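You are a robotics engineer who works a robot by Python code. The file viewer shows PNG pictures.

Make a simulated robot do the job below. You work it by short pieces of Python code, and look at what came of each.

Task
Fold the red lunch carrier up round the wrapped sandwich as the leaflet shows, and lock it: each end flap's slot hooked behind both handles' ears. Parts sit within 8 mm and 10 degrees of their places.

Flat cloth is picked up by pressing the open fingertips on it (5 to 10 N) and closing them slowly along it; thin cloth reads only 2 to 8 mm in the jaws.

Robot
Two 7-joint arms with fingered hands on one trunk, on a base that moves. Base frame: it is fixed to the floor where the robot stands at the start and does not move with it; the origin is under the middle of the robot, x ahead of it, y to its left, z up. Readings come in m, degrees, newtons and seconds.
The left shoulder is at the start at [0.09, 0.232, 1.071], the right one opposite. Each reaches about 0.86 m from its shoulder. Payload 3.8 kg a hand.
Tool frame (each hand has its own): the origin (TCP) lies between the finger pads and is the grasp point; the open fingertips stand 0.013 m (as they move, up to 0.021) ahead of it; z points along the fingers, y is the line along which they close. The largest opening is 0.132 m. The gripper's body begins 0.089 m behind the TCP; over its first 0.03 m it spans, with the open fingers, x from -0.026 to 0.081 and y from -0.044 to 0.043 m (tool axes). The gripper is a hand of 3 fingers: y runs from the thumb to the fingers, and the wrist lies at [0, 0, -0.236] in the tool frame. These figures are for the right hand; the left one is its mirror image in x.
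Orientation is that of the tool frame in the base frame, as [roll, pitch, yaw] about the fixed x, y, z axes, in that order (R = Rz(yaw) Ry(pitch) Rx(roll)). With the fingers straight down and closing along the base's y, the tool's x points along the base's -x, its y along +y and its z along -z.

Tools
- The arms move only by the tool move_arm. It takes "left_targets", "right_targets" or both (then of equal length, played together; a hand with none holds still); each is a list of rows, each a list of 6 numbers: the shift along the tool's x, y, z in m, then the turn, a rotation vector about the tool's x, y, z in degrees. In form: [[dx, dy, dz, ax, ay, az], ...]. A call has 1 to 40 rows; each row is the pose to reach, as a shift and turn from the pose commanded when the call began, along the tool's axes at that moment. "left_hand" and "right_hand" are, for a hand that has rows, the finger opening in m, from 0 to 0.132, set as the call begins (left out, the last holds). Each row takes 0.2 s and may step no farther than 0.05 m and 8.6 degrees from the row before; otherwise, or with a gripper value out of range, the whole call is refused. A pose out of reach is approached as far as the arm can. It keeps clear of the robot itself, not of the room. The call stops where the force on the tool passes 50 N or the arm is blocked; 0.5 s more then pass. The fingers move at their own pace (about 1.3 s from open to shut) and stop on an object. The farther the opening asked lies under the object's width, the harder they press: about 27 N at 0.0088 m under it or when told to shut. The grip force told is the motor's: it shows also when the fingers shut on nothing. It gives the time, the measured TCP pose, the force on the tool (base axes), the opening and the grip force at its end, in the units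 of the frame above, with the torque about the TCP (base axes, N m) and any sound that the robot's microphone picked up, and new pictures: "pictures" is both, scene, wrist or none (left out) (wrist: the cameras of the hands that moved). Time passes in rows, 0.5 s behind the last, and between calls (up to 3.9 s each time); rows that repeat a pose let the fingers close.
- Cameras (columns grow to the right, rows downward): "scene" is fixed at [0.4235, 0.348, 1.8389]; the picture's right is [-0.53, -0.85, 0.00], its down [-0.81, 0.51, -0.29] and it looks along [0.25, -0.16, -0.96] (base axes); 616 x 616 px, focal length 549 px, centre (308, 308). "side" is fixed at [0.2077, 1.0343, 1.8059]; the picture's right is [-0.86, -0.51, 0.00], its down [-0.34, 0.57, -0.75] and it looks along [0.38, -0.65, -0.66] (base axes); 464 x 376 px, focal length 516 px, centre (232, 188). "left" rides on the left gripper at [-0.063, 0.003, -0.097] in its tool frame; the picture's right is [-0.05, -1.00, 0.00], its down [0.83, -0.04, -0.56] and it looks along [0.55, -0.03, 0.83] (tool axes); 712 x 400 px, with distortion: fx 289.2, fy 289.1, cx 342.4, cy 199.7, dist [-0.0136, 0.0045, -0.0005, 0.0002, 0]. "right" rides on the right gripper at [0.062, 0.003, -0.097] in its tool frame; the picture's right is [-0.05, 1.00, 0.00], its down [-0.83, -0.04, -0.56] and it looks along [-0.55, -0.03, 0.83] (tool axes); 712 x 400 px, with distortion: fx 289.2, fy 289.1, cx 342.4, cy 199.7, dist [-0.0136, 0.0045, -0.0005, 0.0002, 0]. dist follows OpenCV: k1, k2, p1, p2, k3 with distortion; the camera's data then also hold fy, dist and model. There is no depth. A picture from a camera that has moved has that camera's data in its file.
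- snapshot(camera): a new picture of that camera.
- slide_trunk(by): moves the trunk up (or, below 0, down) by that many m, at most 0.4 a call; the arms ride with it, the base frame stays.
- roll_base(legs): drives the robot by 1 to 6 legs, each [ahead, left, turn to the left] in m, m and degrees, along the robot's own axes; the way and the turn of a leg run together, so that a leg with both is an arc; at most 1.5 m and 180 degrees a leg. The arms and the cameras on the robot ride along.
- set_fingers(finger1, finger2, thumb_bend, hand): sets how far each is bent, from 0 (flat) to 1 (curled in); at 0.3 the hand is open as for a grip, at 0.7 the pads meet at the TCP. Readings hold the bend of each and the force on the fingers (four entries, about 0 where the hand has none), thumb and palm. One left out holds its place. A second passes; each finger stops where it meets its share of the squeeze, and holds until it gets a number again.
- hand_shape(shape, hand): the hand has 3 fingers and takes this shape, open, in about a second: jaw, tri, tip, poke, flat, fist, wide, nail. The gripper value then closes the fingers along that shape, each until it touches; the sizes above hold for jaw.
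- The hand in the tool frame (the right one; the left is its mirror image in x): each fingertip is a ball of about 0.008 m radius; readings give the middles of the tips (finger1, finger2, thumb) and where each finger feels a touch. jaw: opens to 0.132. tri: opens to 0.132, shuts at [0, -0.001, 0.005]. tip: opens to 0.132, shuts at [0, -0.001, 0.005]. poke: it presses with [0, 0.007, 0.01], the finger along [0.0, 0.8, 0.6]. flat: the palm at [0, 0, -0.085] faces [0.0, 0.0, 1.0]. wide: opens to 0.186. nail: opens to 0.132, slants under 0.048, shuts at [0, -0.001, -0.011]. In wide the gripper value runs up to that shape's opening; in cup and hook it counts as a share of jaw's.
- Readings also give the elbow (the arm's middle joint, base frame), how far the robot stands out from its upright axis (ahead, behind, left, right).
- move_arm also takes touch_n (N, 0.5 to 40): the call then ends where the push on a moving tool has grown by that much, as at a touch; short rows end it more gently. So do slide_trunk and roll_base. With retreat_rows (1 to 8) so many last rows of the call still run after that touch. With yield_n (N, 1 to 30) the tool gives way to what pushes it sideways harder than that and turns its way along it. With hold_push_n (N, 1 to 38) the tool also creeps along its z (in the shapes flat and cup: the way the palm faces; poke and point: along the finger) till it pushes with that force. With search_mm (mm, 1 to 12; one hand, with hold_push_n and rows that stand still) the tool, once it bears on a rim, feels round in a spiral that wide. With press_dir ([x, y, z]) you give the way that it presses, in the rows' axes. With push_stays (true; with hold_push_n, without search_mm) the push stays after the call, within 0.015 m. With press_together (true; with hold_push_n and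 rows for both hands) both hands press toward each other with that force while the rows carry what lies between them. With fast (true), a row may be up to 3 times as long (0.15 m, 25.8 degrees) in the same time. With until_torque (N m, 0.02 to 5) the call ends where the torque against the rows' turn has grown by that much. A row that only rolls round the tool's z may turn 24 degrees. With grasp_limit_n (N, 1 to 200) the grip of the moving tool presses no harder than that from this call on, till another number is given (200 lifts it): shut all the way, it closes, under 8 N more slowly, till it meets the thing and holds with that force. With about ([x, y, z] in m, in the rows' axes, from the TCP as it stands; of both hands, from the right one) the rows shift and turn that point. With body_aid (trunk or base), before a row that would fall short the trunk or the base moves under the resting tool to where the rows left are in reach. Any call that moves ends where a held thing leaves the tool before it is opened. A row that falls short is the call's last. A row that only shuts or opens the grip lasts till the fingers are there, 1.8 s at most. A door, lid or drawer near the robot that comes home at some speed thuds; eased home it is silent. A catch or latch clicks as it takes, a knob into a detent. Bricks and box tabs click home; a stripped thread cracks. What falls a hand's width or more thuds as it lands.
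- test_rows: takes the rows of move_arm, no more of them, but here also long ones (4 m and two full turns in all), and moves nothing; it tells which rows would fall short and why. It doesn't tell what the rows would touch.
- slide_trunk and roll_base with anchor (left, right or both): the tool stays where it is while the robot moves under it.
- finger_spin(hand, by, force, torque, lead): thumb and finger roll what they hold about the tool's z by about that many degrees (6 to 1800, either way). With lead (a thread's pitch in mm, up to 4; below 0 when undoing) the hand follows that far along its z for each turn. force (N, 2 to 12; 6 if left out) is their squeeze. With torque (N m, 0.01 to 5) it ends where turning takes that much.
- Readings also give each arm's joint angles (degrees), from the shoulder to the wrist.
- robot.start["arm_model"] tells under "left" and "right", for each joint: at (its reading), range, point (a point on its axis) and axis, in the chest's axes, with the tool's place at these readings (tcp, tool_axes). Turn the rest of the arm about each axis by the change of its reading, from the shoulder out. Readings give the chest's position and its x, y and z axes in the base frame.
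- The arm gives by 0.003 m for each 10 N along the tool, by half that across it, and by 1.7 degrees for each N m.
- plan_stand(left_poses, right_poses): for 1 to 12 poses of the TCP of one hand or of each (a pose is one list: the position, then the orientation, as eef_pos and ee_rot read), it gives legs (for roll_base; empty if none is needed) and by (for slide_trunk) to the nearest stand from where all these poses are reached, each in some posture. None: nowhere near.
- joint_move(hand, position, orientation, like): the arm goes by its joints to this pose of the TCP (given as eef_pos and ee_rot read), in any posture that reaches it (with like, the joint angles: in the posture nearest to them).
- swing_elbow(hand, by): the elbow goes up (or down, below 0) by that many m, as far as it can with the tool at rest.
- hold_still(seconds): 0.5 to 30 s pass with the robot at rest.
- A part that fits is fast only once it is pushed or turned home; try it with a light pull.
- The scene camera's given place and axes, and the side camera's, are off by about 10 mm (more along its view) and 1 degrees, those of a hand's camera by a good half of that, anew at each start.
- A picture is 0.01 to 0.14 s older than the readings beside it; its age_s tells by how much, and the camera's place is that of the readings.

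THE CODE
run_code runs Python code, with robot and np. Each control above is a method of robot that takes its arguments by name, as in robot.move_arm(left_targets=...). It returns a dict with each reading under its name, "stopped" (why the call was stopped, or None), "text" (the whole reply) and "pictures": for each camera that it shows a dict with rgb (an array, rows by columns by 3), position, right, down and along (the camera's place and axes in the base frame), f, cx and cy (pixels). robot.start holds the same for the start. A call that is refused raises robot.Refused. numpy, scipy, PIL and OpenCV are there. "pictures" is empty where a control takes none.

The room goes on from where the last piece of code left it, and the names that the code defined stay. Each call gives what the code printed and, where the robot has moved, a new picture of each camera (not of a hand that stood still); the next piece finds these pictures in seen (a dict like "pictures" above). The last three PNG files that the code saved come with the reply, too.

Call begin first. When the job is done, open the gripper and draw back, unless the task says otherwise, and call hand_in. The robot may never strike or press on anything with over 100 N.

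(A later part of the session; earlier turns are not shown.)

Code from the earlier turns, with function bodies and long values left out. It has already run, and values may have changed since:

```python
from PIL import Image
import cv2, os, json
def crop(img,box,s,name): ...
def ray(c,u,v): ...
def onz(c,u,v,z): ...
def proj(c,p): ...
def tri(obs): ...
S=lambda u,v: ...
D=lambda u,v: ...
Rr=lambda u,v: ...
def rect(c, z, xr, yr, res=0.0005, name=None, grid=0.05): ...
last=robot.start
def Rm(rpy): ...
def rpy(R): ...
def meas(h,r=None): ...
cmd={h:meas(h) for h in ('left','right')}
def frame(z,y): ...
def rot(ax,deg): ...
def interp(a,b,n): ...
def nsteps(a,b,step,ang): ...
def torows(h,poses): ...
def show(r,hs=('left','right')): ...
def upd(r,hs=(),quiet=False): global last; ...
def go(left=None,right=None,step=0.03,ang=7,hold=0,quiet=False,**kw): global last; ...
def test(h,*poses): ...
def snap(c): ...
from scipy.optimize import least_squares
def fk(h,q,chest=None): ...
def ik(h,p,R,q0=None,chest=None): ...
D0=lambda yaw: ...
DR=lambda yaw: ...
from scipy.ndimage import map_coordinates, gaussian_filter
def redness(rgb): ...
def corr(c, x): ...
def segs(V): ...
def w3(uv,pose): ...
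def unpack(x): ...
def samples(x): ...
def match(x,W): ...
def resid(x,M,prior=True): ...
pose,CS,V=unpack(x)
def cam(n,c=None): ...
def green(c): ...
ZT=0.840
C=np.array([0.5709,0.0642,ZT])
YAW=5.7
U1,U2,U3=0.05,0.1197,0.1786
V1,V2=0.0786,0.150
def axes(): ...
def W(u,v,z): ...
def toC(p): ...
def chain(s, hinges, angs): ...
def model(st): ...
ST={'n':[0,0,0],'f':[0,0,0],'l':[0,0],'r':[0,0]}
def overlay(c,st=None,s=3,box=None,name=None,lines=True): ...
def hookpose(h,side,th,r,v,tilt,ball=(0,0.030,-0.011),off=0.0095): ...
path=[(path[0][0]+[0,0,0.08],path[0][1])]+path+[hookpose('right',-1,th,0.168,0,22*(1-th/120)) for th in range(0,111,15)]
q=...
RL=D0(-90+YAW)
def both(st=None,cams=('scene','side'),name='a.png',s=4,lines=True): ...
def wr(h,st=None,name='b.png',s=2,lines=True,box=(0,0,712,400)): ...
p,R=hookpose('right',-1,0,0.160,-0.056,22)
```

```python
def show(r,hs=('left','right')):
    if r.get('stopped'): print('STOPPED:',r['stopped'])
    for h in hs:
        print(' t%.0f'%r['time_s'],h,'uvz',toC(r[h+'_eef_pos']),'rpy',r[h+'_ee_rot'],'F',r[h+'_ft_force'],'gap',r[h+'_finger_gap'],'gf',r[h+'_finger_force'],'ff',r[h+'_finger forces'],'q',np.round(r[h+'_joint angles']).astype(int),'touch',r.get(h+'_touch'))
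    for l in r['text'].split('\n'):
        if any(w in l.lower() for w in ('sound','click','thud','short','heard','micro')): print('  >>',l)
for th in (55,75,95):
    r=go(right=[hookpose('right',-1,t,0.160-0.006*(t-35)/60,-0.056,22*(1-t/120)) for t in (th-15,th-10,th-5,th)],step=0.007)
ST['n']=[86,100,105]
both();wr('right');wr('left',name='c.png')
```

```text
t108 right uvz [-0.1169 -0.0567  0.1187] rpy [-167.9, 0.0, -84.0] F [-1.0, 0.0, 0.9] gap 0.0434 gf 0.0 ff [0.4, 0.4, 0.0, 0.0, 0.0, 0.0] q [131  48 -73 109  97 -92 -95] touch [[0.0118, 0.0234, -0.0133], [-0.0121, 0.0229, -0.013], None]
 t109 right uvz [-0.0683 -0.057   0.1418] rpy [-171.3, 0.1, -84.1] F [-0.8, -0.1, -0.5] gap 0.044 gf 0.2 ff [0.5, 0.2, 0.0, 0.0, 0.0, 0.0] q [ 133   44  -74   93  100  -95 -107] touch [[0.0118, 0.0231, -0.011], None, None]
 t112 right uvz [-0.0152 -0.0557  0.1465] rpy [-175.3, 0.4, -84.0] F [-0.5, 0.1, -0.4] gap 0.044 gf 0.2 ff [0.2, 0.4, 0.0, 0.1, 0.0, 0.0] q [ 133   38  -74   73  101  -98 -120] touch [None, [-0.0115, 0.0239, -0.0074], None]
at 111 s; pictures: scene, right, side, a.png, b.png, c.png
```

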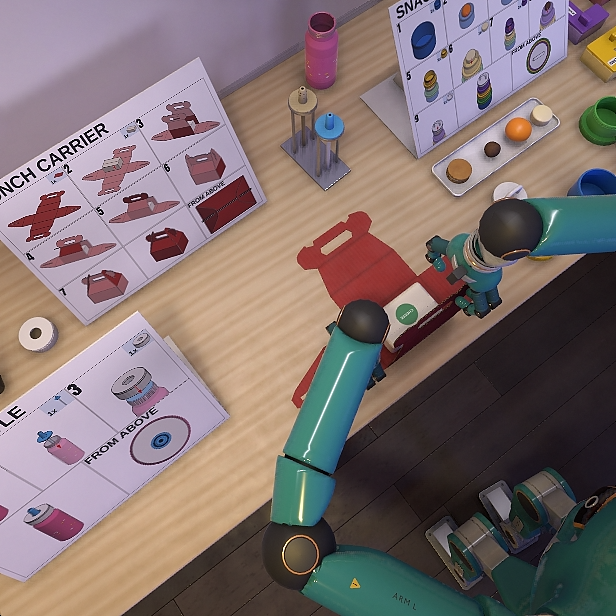

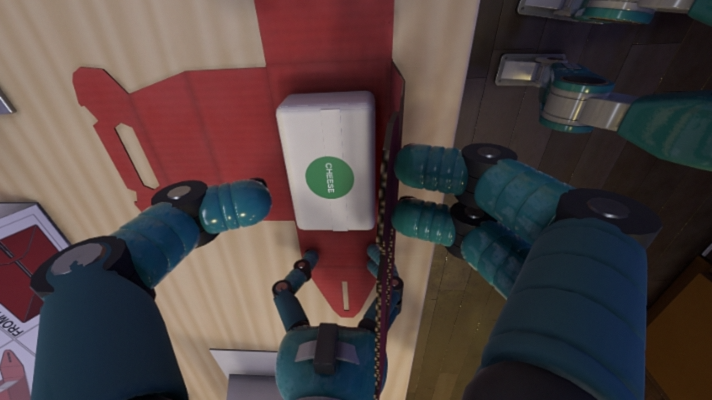

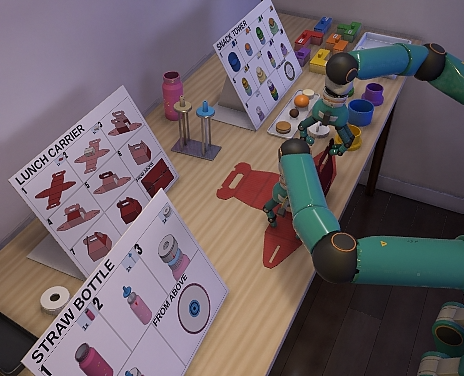

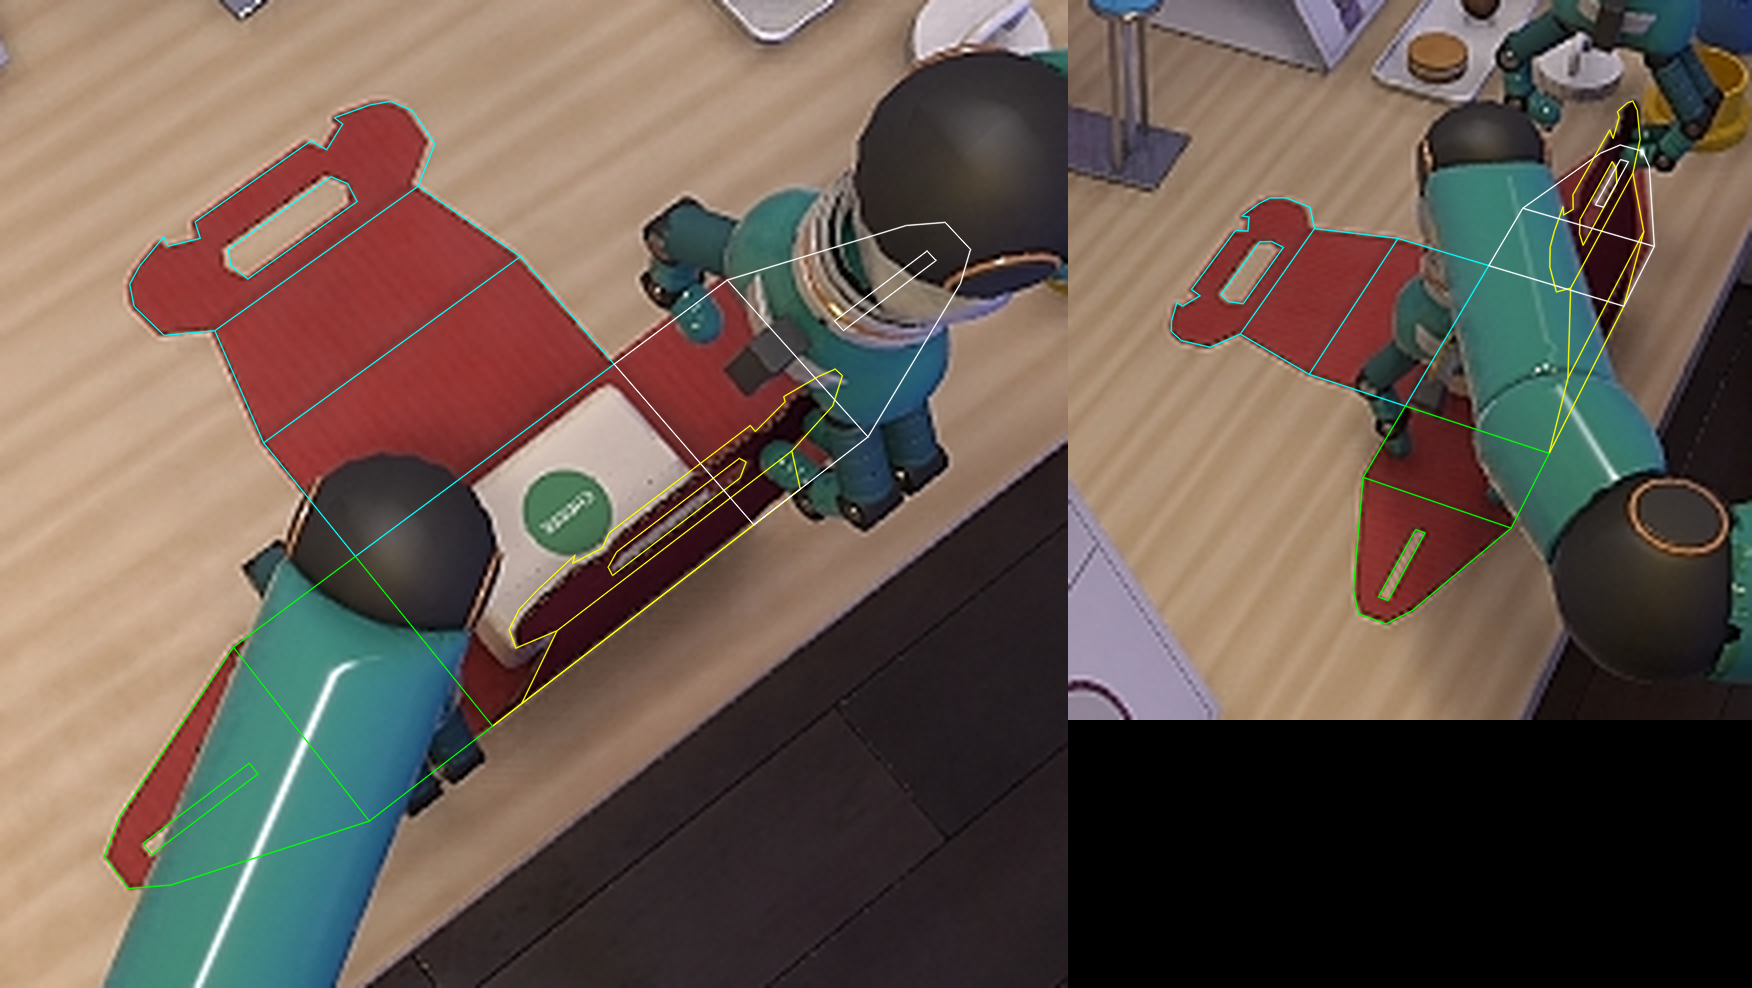

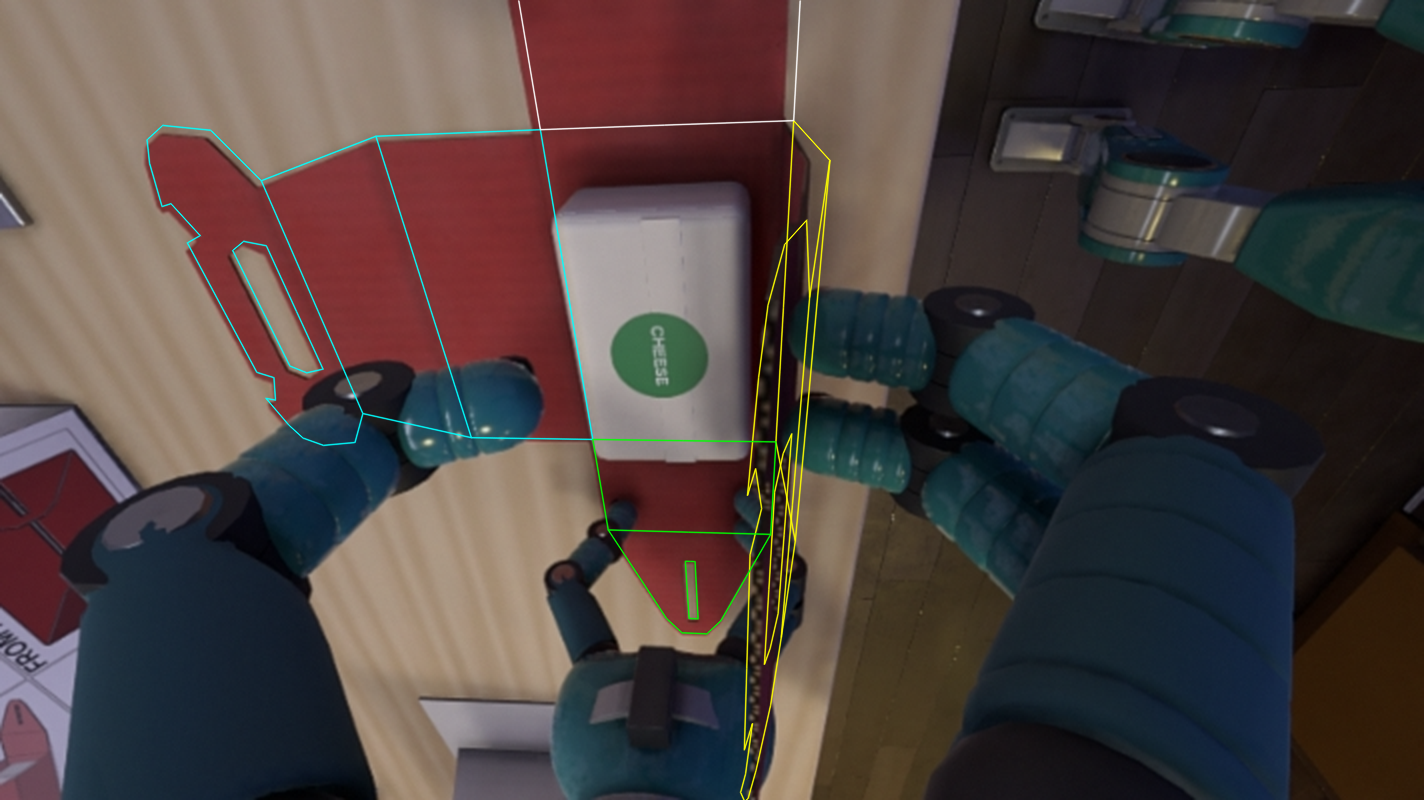

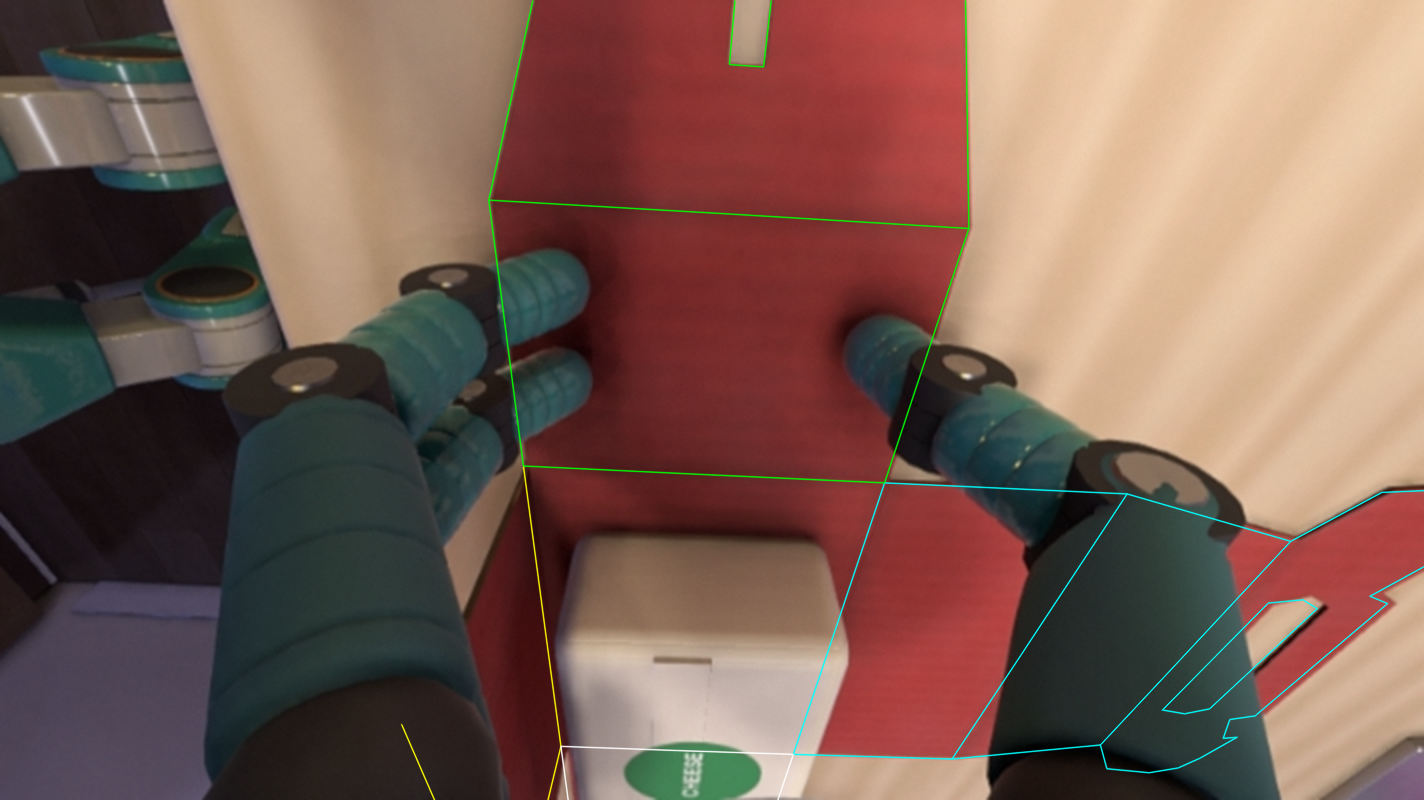

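```python
hp=lambda t,r=0.154: hookpose('right',-1,t,r,-0.056,4)
go(right=[hp(t) for t in (100,105,110)],step=0.006,hold=8)
wr('right',{**ST,'n':[104,114,116]},name='a.png')
for t in (100,90,80,72):
    go(right=[hp(t+5),hp(t)],step=0.008,hold=1)
wr('right',{**ST,'n':[80,80,80]})
```

```text
t115 right uvz [ 0.0255 -0.0567  0.1393] rpy [-175.5, 0.0, -84.1] F [-0.9, -0.6, 0.4] gap 0.0437 gf 0.0 ff [0.1, 0.3, 0.1, 0.0, 0.0, 0.1] q [ 134   33  -76   60  100  -98 -129] touch [None, [-0.0116, 0.0248, -0.0047], None]
 t117 right uvz [-0.0014 -0.0556  0.1447] rpy [-175.4, 0.0, -84.1] F [-0.3, -0.4, -1.0] gap 0.0436 gf 0.1 ff [0.0, 0.2, 0.0, 0.0, 0.0, 0.0] q [ 134   36  -75   69  101  -98 -123] touch None
 t118 right uvz [-0.0281 -0.057   0.1465] rpy [-175.5, 0.0, -84.1] F [0.1, -0.4, 0.7] gap 0.0432 gf 0.0 ff [0.0, 0.2, 0.0, 0.1, 0.1, 0.1] q [ 133   39  -74   77  102  -98 -118] touch None
 t120 right uvz [-0.0548 -0.0542  0.1405] rpy [-175.4, 0.0, -84.1] F [0.3, -0.2, -0.2] gap 0.0432 gf 0.1 ff [0.0, 0.2, 0.0, 0.0, 0.0, 0.1] q [ 132   42  -73   85  102  -97 -112] touch None
 t121 right uvz [-0.0762 -0.057   0.1371] rpy [-175.4, 0.0, -84.2] F [0.9, -0.5, 0.1] gap 0.0435 gf 0.0 ff [0.1, 0.0, 0.0, 0.0, 0.0, 0.0] q [ 131   43  -72   91  103  -96 -108] touch None
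at 121 s; pictures: scene, right, side, a.png, b.png
```

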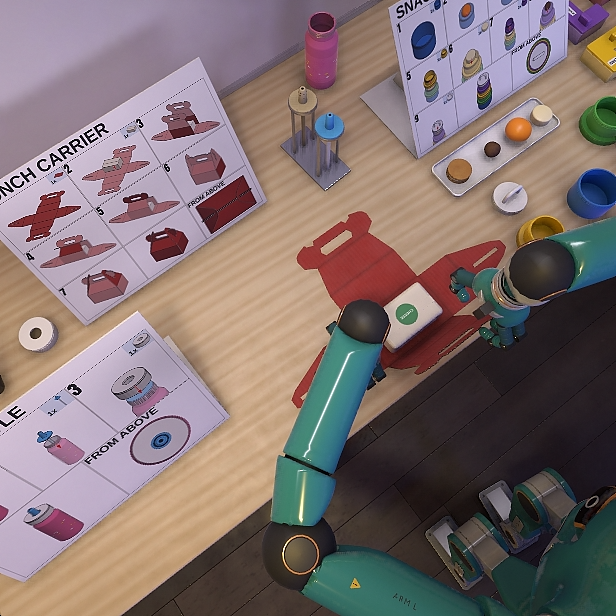

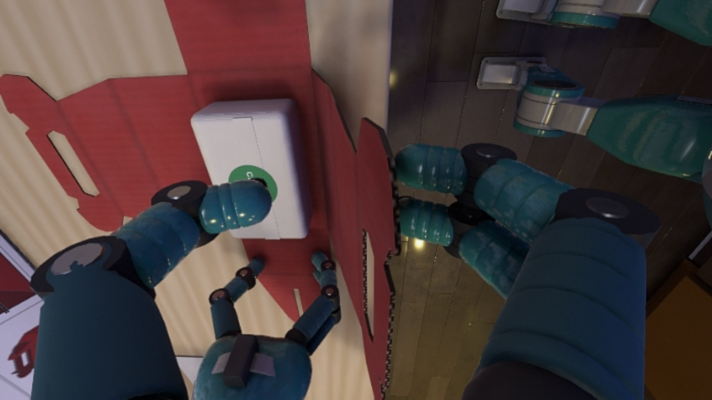

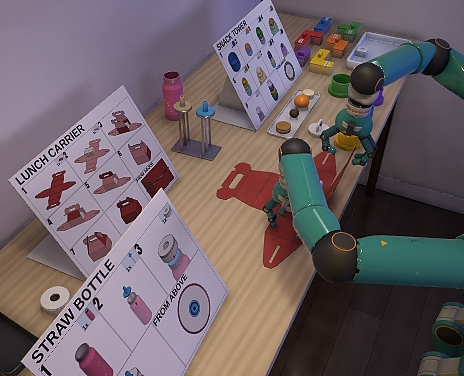

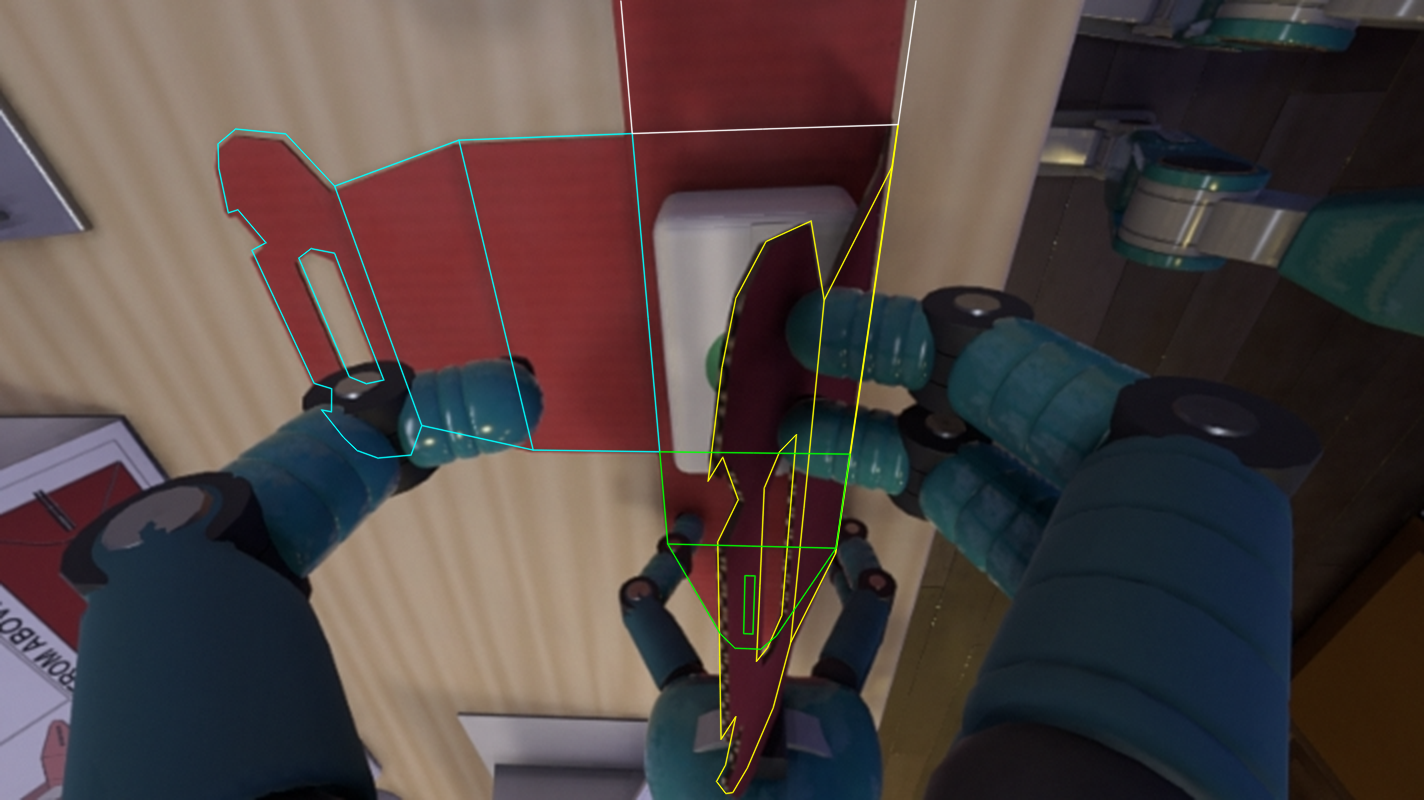

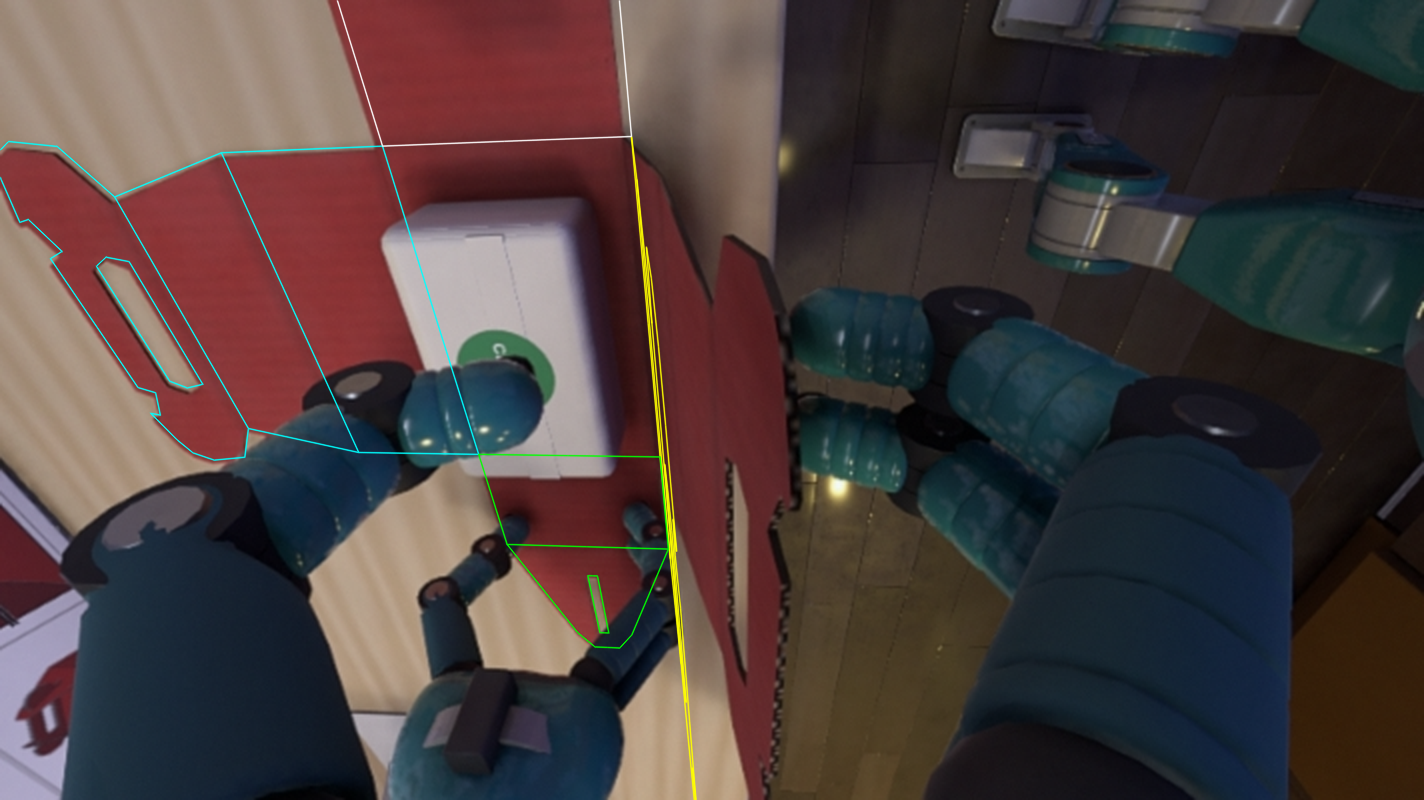

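```python
for t in (62,52):
    go(right=[hp(t+5,0.158),hp(t,0.158)],step=0.008,hold=1)
wr('right',{**ST,'n':[62,62,62]})
```

```text
t122 right uvz [-0.1019 -0.0584  0.1271] rpy [-175.4, 0.0, -84.1] F [0.2, -0.9, 0.2] gap 0.0435 gf 0.0 ff [0.1, 0.1, 0.0, 0.0, 0.0, 0.1] q [ 133   46  -74   98  104  -95 -103] touch None
 t123 right uvz [-0.124  -0.0583  0.1089] rpy [-175.4, 0.0, -84.2] F [-0.1, -0.2, -0.2] gap 0.0435 gf 0.2 ff [0.1, 0.0, 0.1, 0.0, 0.1, 0.0] q [131  47 -74 104 104 -93 -99] touch None
at 123 s; pictures: scene, right, side, b.png
```

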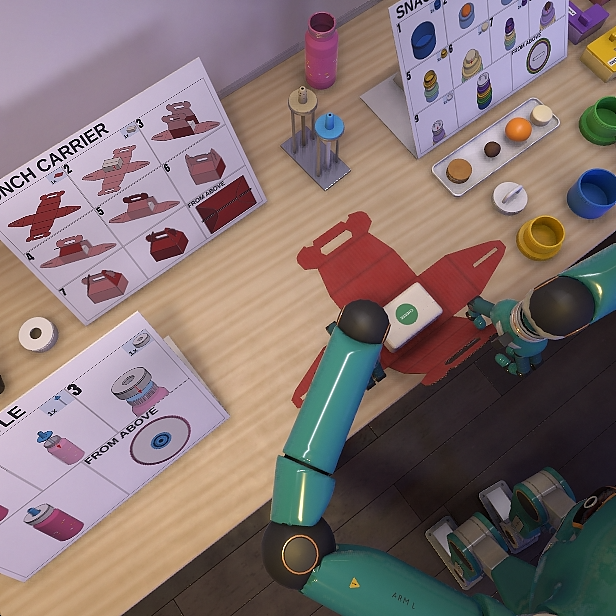

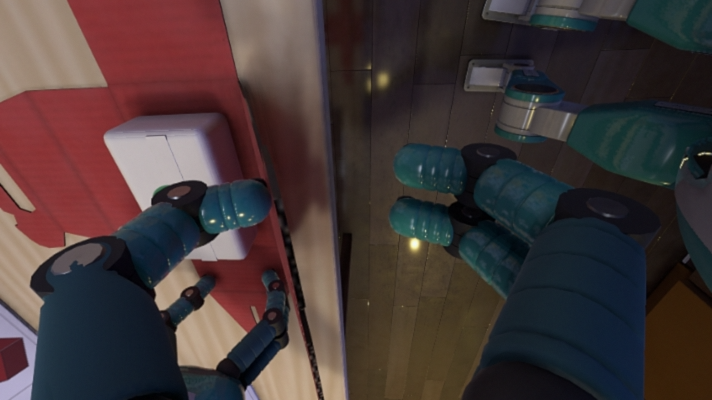

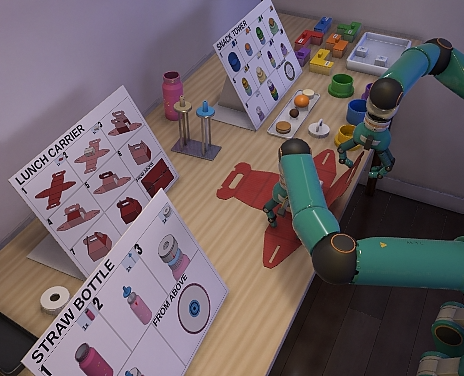

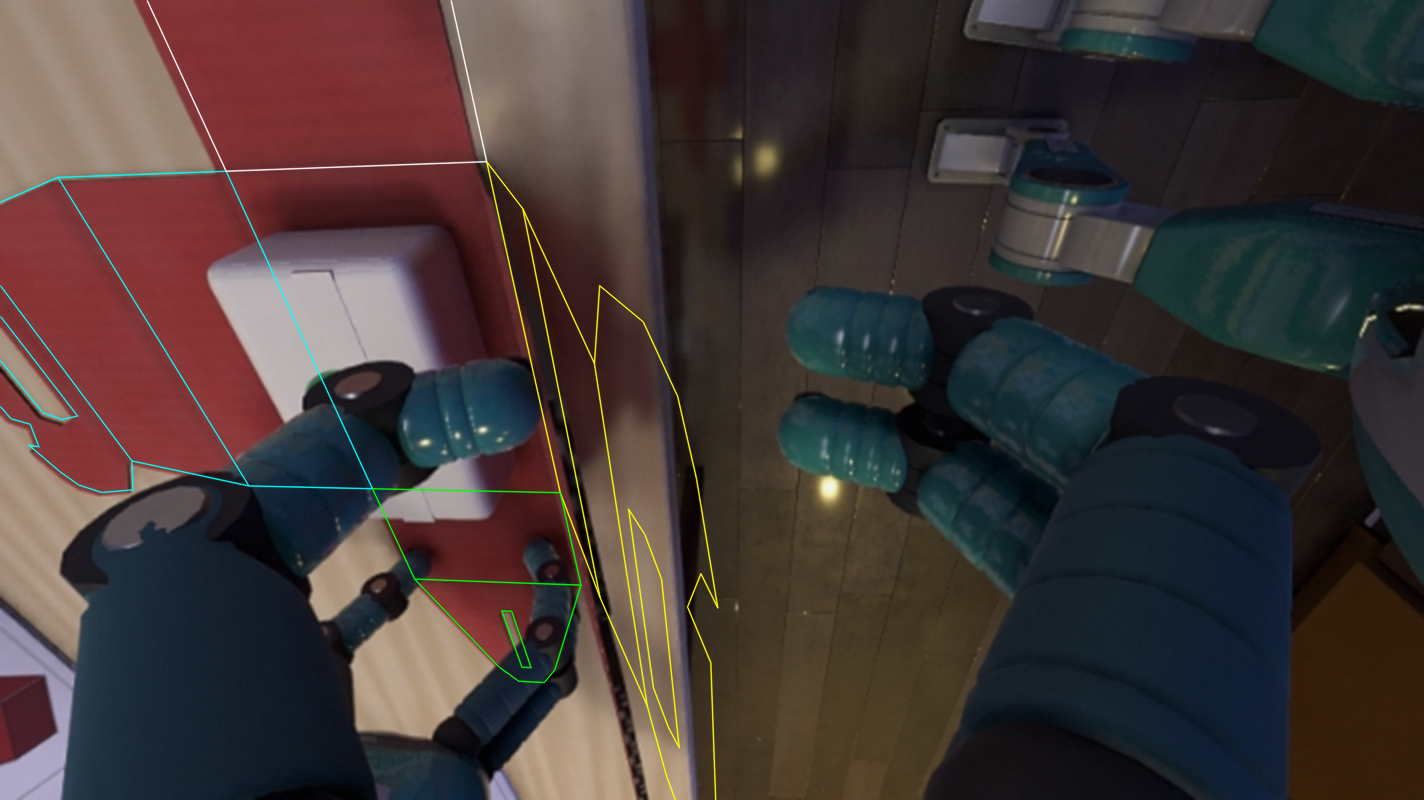

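```python
go(right=[hp(62,0.158),hp(64,0.23)],step=0.01)
go(right=(W(-0.14,-0.17,0.24),cmd['right'][1]))
p,R=cmd['left'];go(left=[(p+[0,0,0.03],R),(W(0,0.2,0.16),R)],step=0.02)
ST['n']=[70,70,70]
both();wr('left');wr('right',name='c.png')
```

```text
t126 right uvz [-0.1293 -0.0577  0.1948] rpy [-175.4, 0.0, -84.2] F [-0.4, -0.7, -0.1] gap 0.0435 gf 0.1 ff [0.0, 0.1, 0.0, 0.0, 0.1, 0.0] q [ 139   47  -70   97  111 -101 -101] touch None
 t127 right uvz [-0.1406 -0.1722  0.2391] rpy [-175.9, 0.3, -84.1] F [-0.1, -0.4, -0.6] gap 0.0435 gf 0.1 ff [0.1, 0.0, 0.1, 0.1, 0.1, 0.0] q [ 140   65  -69  102  117 -106 -112] touch None
 t129 left uvz [-0.0012  0.1998  0.1584] rpy [-180.0, -0.2, -84.3] F [0.2, -0.5, -0.3] gap 0.0553 gf 0.0 ff [0.0, 0.0, 0.1, 0.0, 0.1, 0.0] q [ 122   74  -67   87  103 -106 -130] touch None
at 129 s; pictures: scene, right, left, side, a.png, b.png, c.png
```

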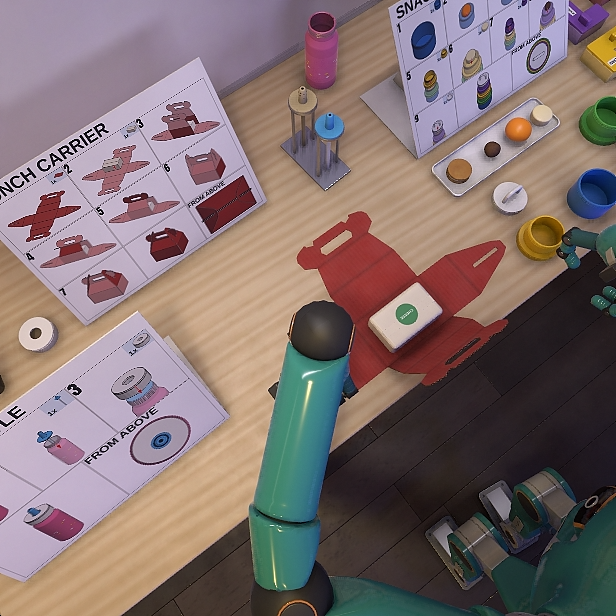

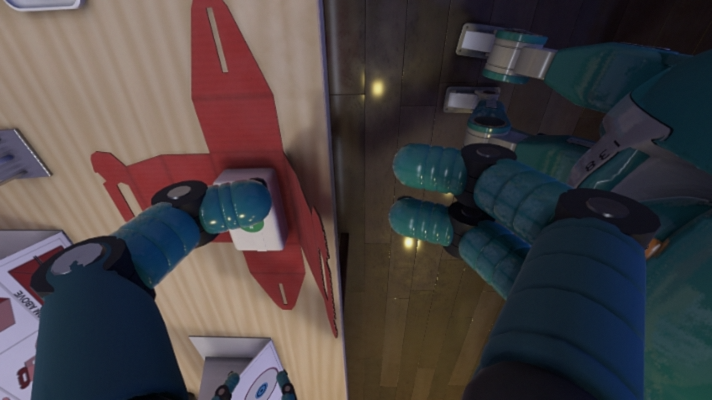

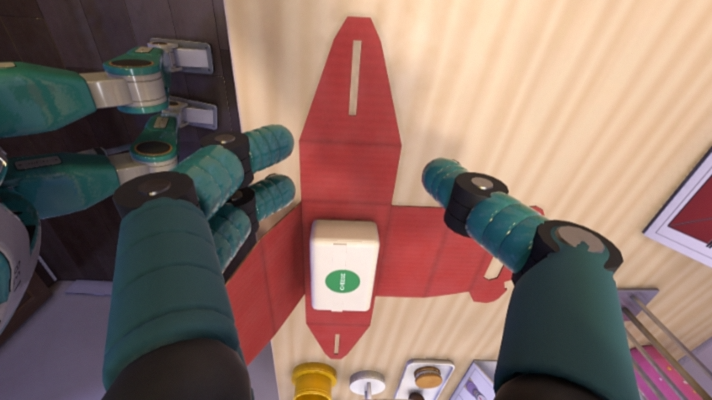

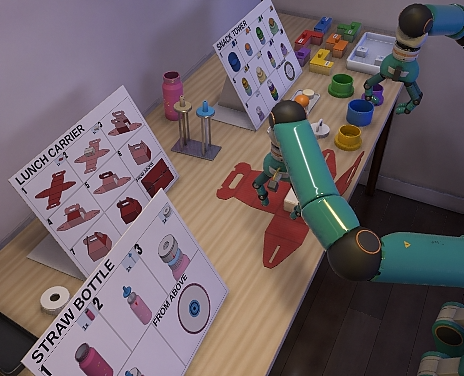

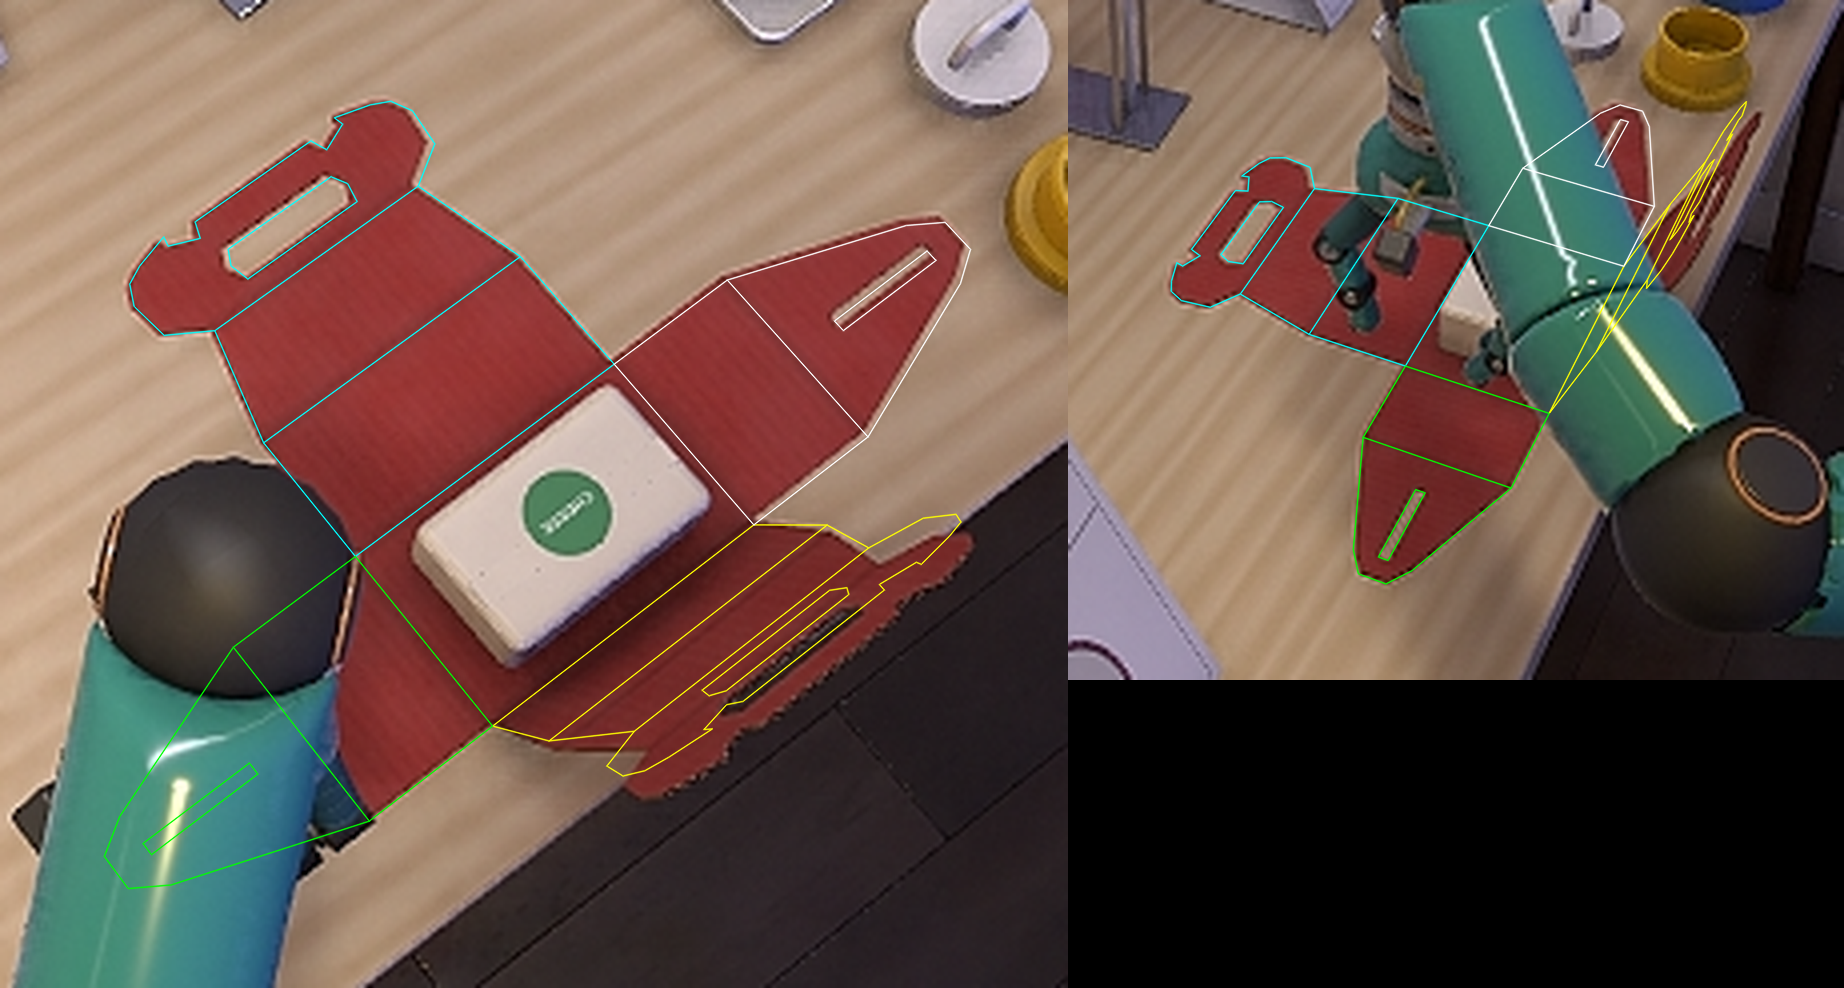

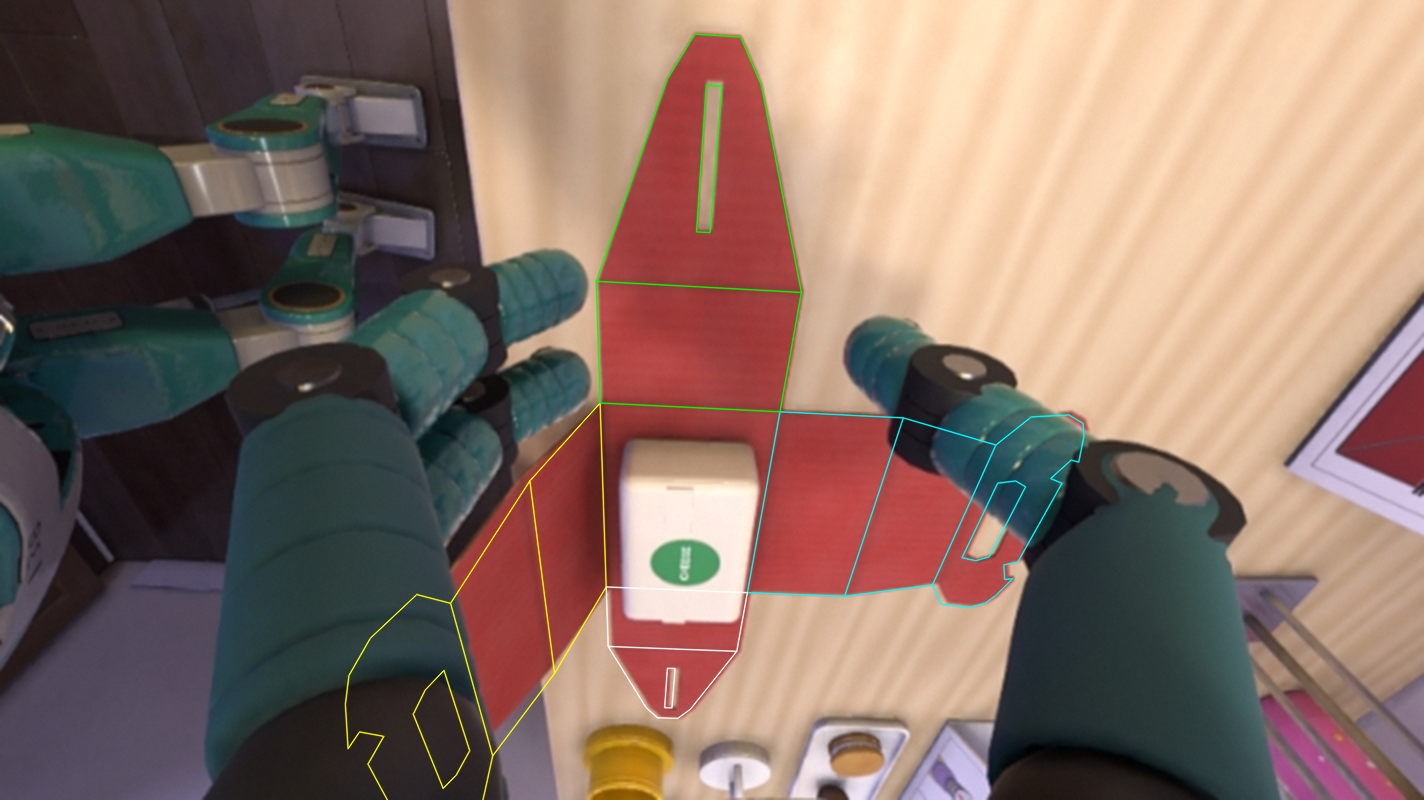

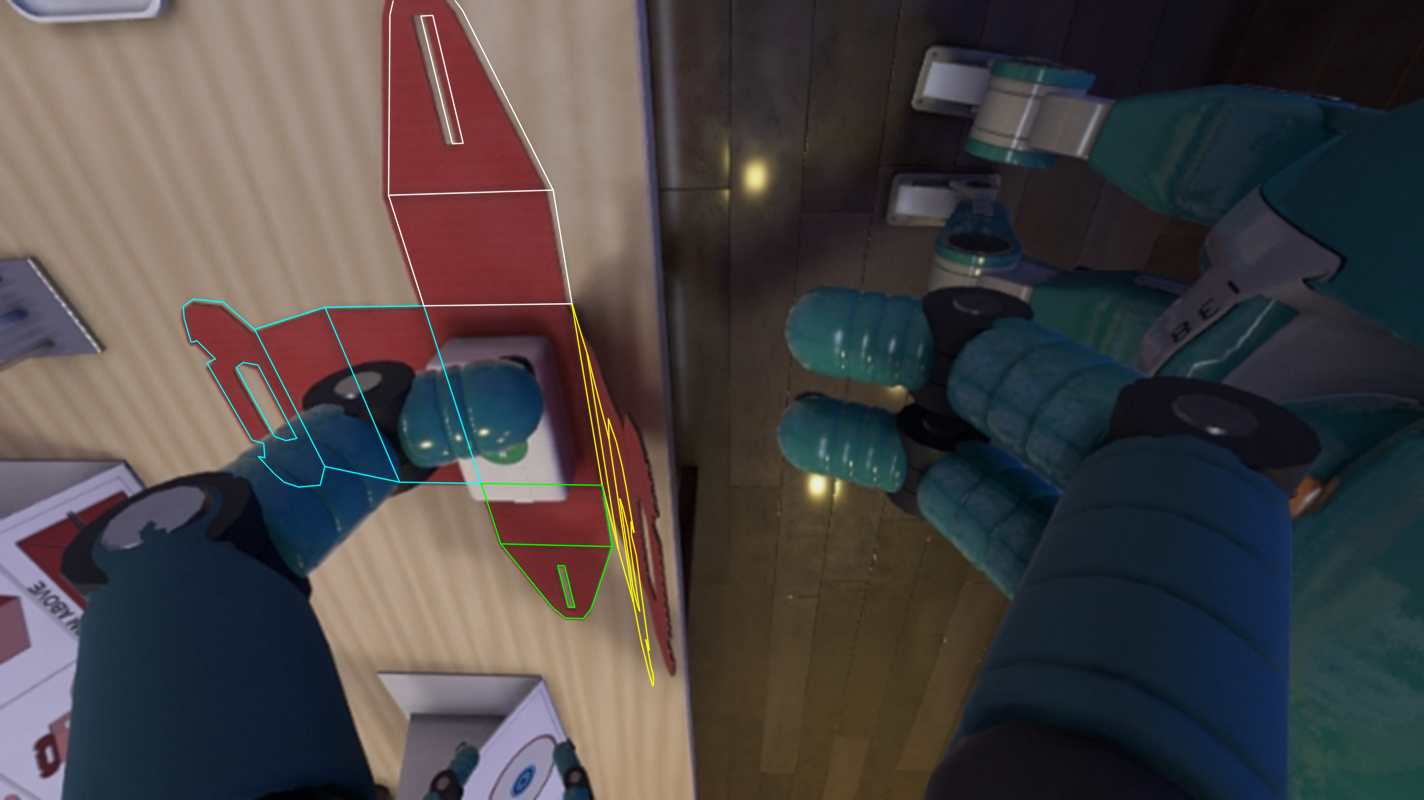

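```python
def outline(st,C_,yaw):
    A=rot([0,0,1],yaw); Ls=[L for k,L in model(st) if len(L)>2]
    a=np.vstack([L[:-1] for L in Ls]); b=np.vstack([L[1:] for L in Ls]); return C_+a@A.T,C_+b@A.T
_a,_b=outline({'n':[0]*3,'f':[0]*3,'l':[0]*2,'r':[0]*2},C,0); OI=[];OT=[]
for i,L in enumerate(np.linalg.norm(_b-_a,axis=1)):
    n=max(1,int(L/0.004)); OI+=[i]*n; OT+=list((np.arange(n)+1)/(n+1))
OI=np.array(OI);OT=np.array(OT)
def fit(cams,free='nf',Ws=(6,4,3,2),apply=True,pose=True):
    global C,YAW
    keys=[(k,i) for k in free for i in range(len(ST[k]))]
    x0=np.r_[C[0]*1000,C[1]*1000,YAW,[ST[k][i] for k,i in keys]]; x=x0.copy()
    def un(x):
        st={k:list(v) for k,v in ST.items()}
        for (k,i),a in zip(keys,x[3:]): st[k][i]=round(float(a),6)
        return st,np.array([x[0]/1000,x[1]/1000,ZT]),x[2]
    def smp(x):
        a,b=outline(*un(x)); d=(b-a)[OI]; p=a[OI]+d*OT[:,None]; return p,p+d*0.01
    reds=[]
    for c in cams:
        f=cv2.GaussianBlur(c['rgb'].astype(float),(0,0),0.6)+3; reds.append((f[...,0]-f[...,1])/(f[...,0]+f[...,1]))
    for Wd in Ws:
        a,b=smp(x);M=[]
        for c,red in zip(cams,reds):
            w=Wd*(2 if 'dist' in c else 1)
            ua=proj(c,a);t=proj(c,b)-ua;t/=np.linalg.norm(t,axis=1)[:,None]+1e-9;nn=np.stack([-t[:,1],t[:,0]],1)
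            ss=np.arange(-w-2,w+2.01,0.25);q=ua[:,None]+nn[:,None]*ss[None,:,None];H,W_=red.shape
            ok=(q[...,0].min(1)>2)&(q[...,0].max(1)<W_-3)&(q[...,1].min(1)>2)&(q[...,1].max(1)<H-3)&((a-c['position'])@c['along']>0.03)
            R_=map_coordinates(red,[q[...,1]-.5,q[...,0]-.5],order=1)
            G=map_coordinates(c['rgb'][...,1].astype(float),[q[...,1]-.5,q[...,0]-.5],order=1)
            ok&=(R_.min(1)>-0.04)&(R_.max(1)>0.3)&(R_.min(1)<0.17)
            sig=np.where((G.max(1)>90)[:,None],G/200,R_)
            g=np.abs(np.gradient(gaussian_filter(sig,(0,2)),axis=1));g[:,:8]=0;g[:,-8:]=0;k=g.argmax(1);ok&=(k>8)&(k<len(ss)-9)
            M.append((np.where(ok)[0],(ua+nn*ss[k][:,None])[ok],nn[ok]))
        def res(x,pr=True):
            a,b=smp(x); r=[((proj(c,a[i])-q)*nn).sum(1)/(2 if 'dist' in c else 1) for c,(i,q,nn) in zip(cams,M)]
            return np.concatenate(r+[(x-x0)*np.r_[[0.02 if pose else 50]*3,[0.02]*len(keys)]]) if pr else r
        x=least_squares(res,x,loss='cauchy',f_scale=Wd/5,diff_step=None,jac=lambda x:np.stack([(res(x+e*0.01)-res(x-e*0.01))/0.02 for e in np.eye(len(x))],1),max_nfev=12).x
    st,C_,y=un(x); print('fit',C_,round(y,2),{k:np.round(v,1) for k,v in st.items()},[(len(r),round(float(np.median(abs(r))),2)) for r in res(x,False) if len(r)])
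    if apply: ST.update(st);C=C_;YAW=y
ST['n']=[66,66,66]
fit([cam(n) for n in ('scene','side','left','right')],'n')
go(left=([0.47,0.27,1.03],cmd['left'][1]),right=([0.42,-0.16,1.08],DR(0)))
r=robot.roll_base(legs=[[0.13,0.04,5.5]]);upd(r,['left','right']);print(r['robot x, y, heading'],r['stands out'],r['chest position'])
```

```text
fit [0.5726 0.0648 0.84  ] 6.15 {'n': array([65.2, 64.9, 66.1]), 'f': array([0, 0, 0]), 'l': array([0, 0]), 'r': array([0, 0])} [(458, 0.26), (395, 0.25), (398, 0.24), (439, 0.14)]
 t133 left uvz [-0.0811  0.2158  0.187 ] rpy [-179.8, -0.1, -84.2] F [-0.1, 0.0, -0.3] gap 0.0553 gf 0.0 ff [0.0, 0.0, 0.0, 0.0, 0.0, 0.0] q [ 123   84  -62  104  112 -109 -120] touch None
 t133 right uvz [-0.1752 -0.2093  0.2406] rpy [-179.9, 0.1, -179.6] F [-0.5, -0.2, 0.3] gap 0.0435 gf 0.1 ff [0.0, 0.0, 0.0, 0.1, 0.0, 0.0] q [ 150   74  -82  107  126 -102  -22] touch None
 t134 left uvz [0.0265 0.293  0.1857] rpy [-180.0, -0.2, -78.6] F [-0.1, -0.5, 0.1] gap 0.0553 gf 0.2 ff [0.0, 0.0, 0.1, 0.0, 0.0, 0.0] q [ 123   84  -62  104  112 -109 -120] touch None
 t134 right uvz [-0.0275 -0.136   0.2391] rpy [-179.9, 0.1, -174.2] F [-0.2, -0.4, -0.8] gap 0.0435 gf 0.1 ff [0.0, 0.1, 0.1, 0.0, 0.2, 0.0] q [ 150   74  -82  107  126 -102  -21] touch None
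[0.1224, 0.043, 5.3] [0.543, 0.28, 0.546, 0.484] [0.1734, 0.0495, 1.0507]
at 134 s; pictures: scene, right, left, side
```

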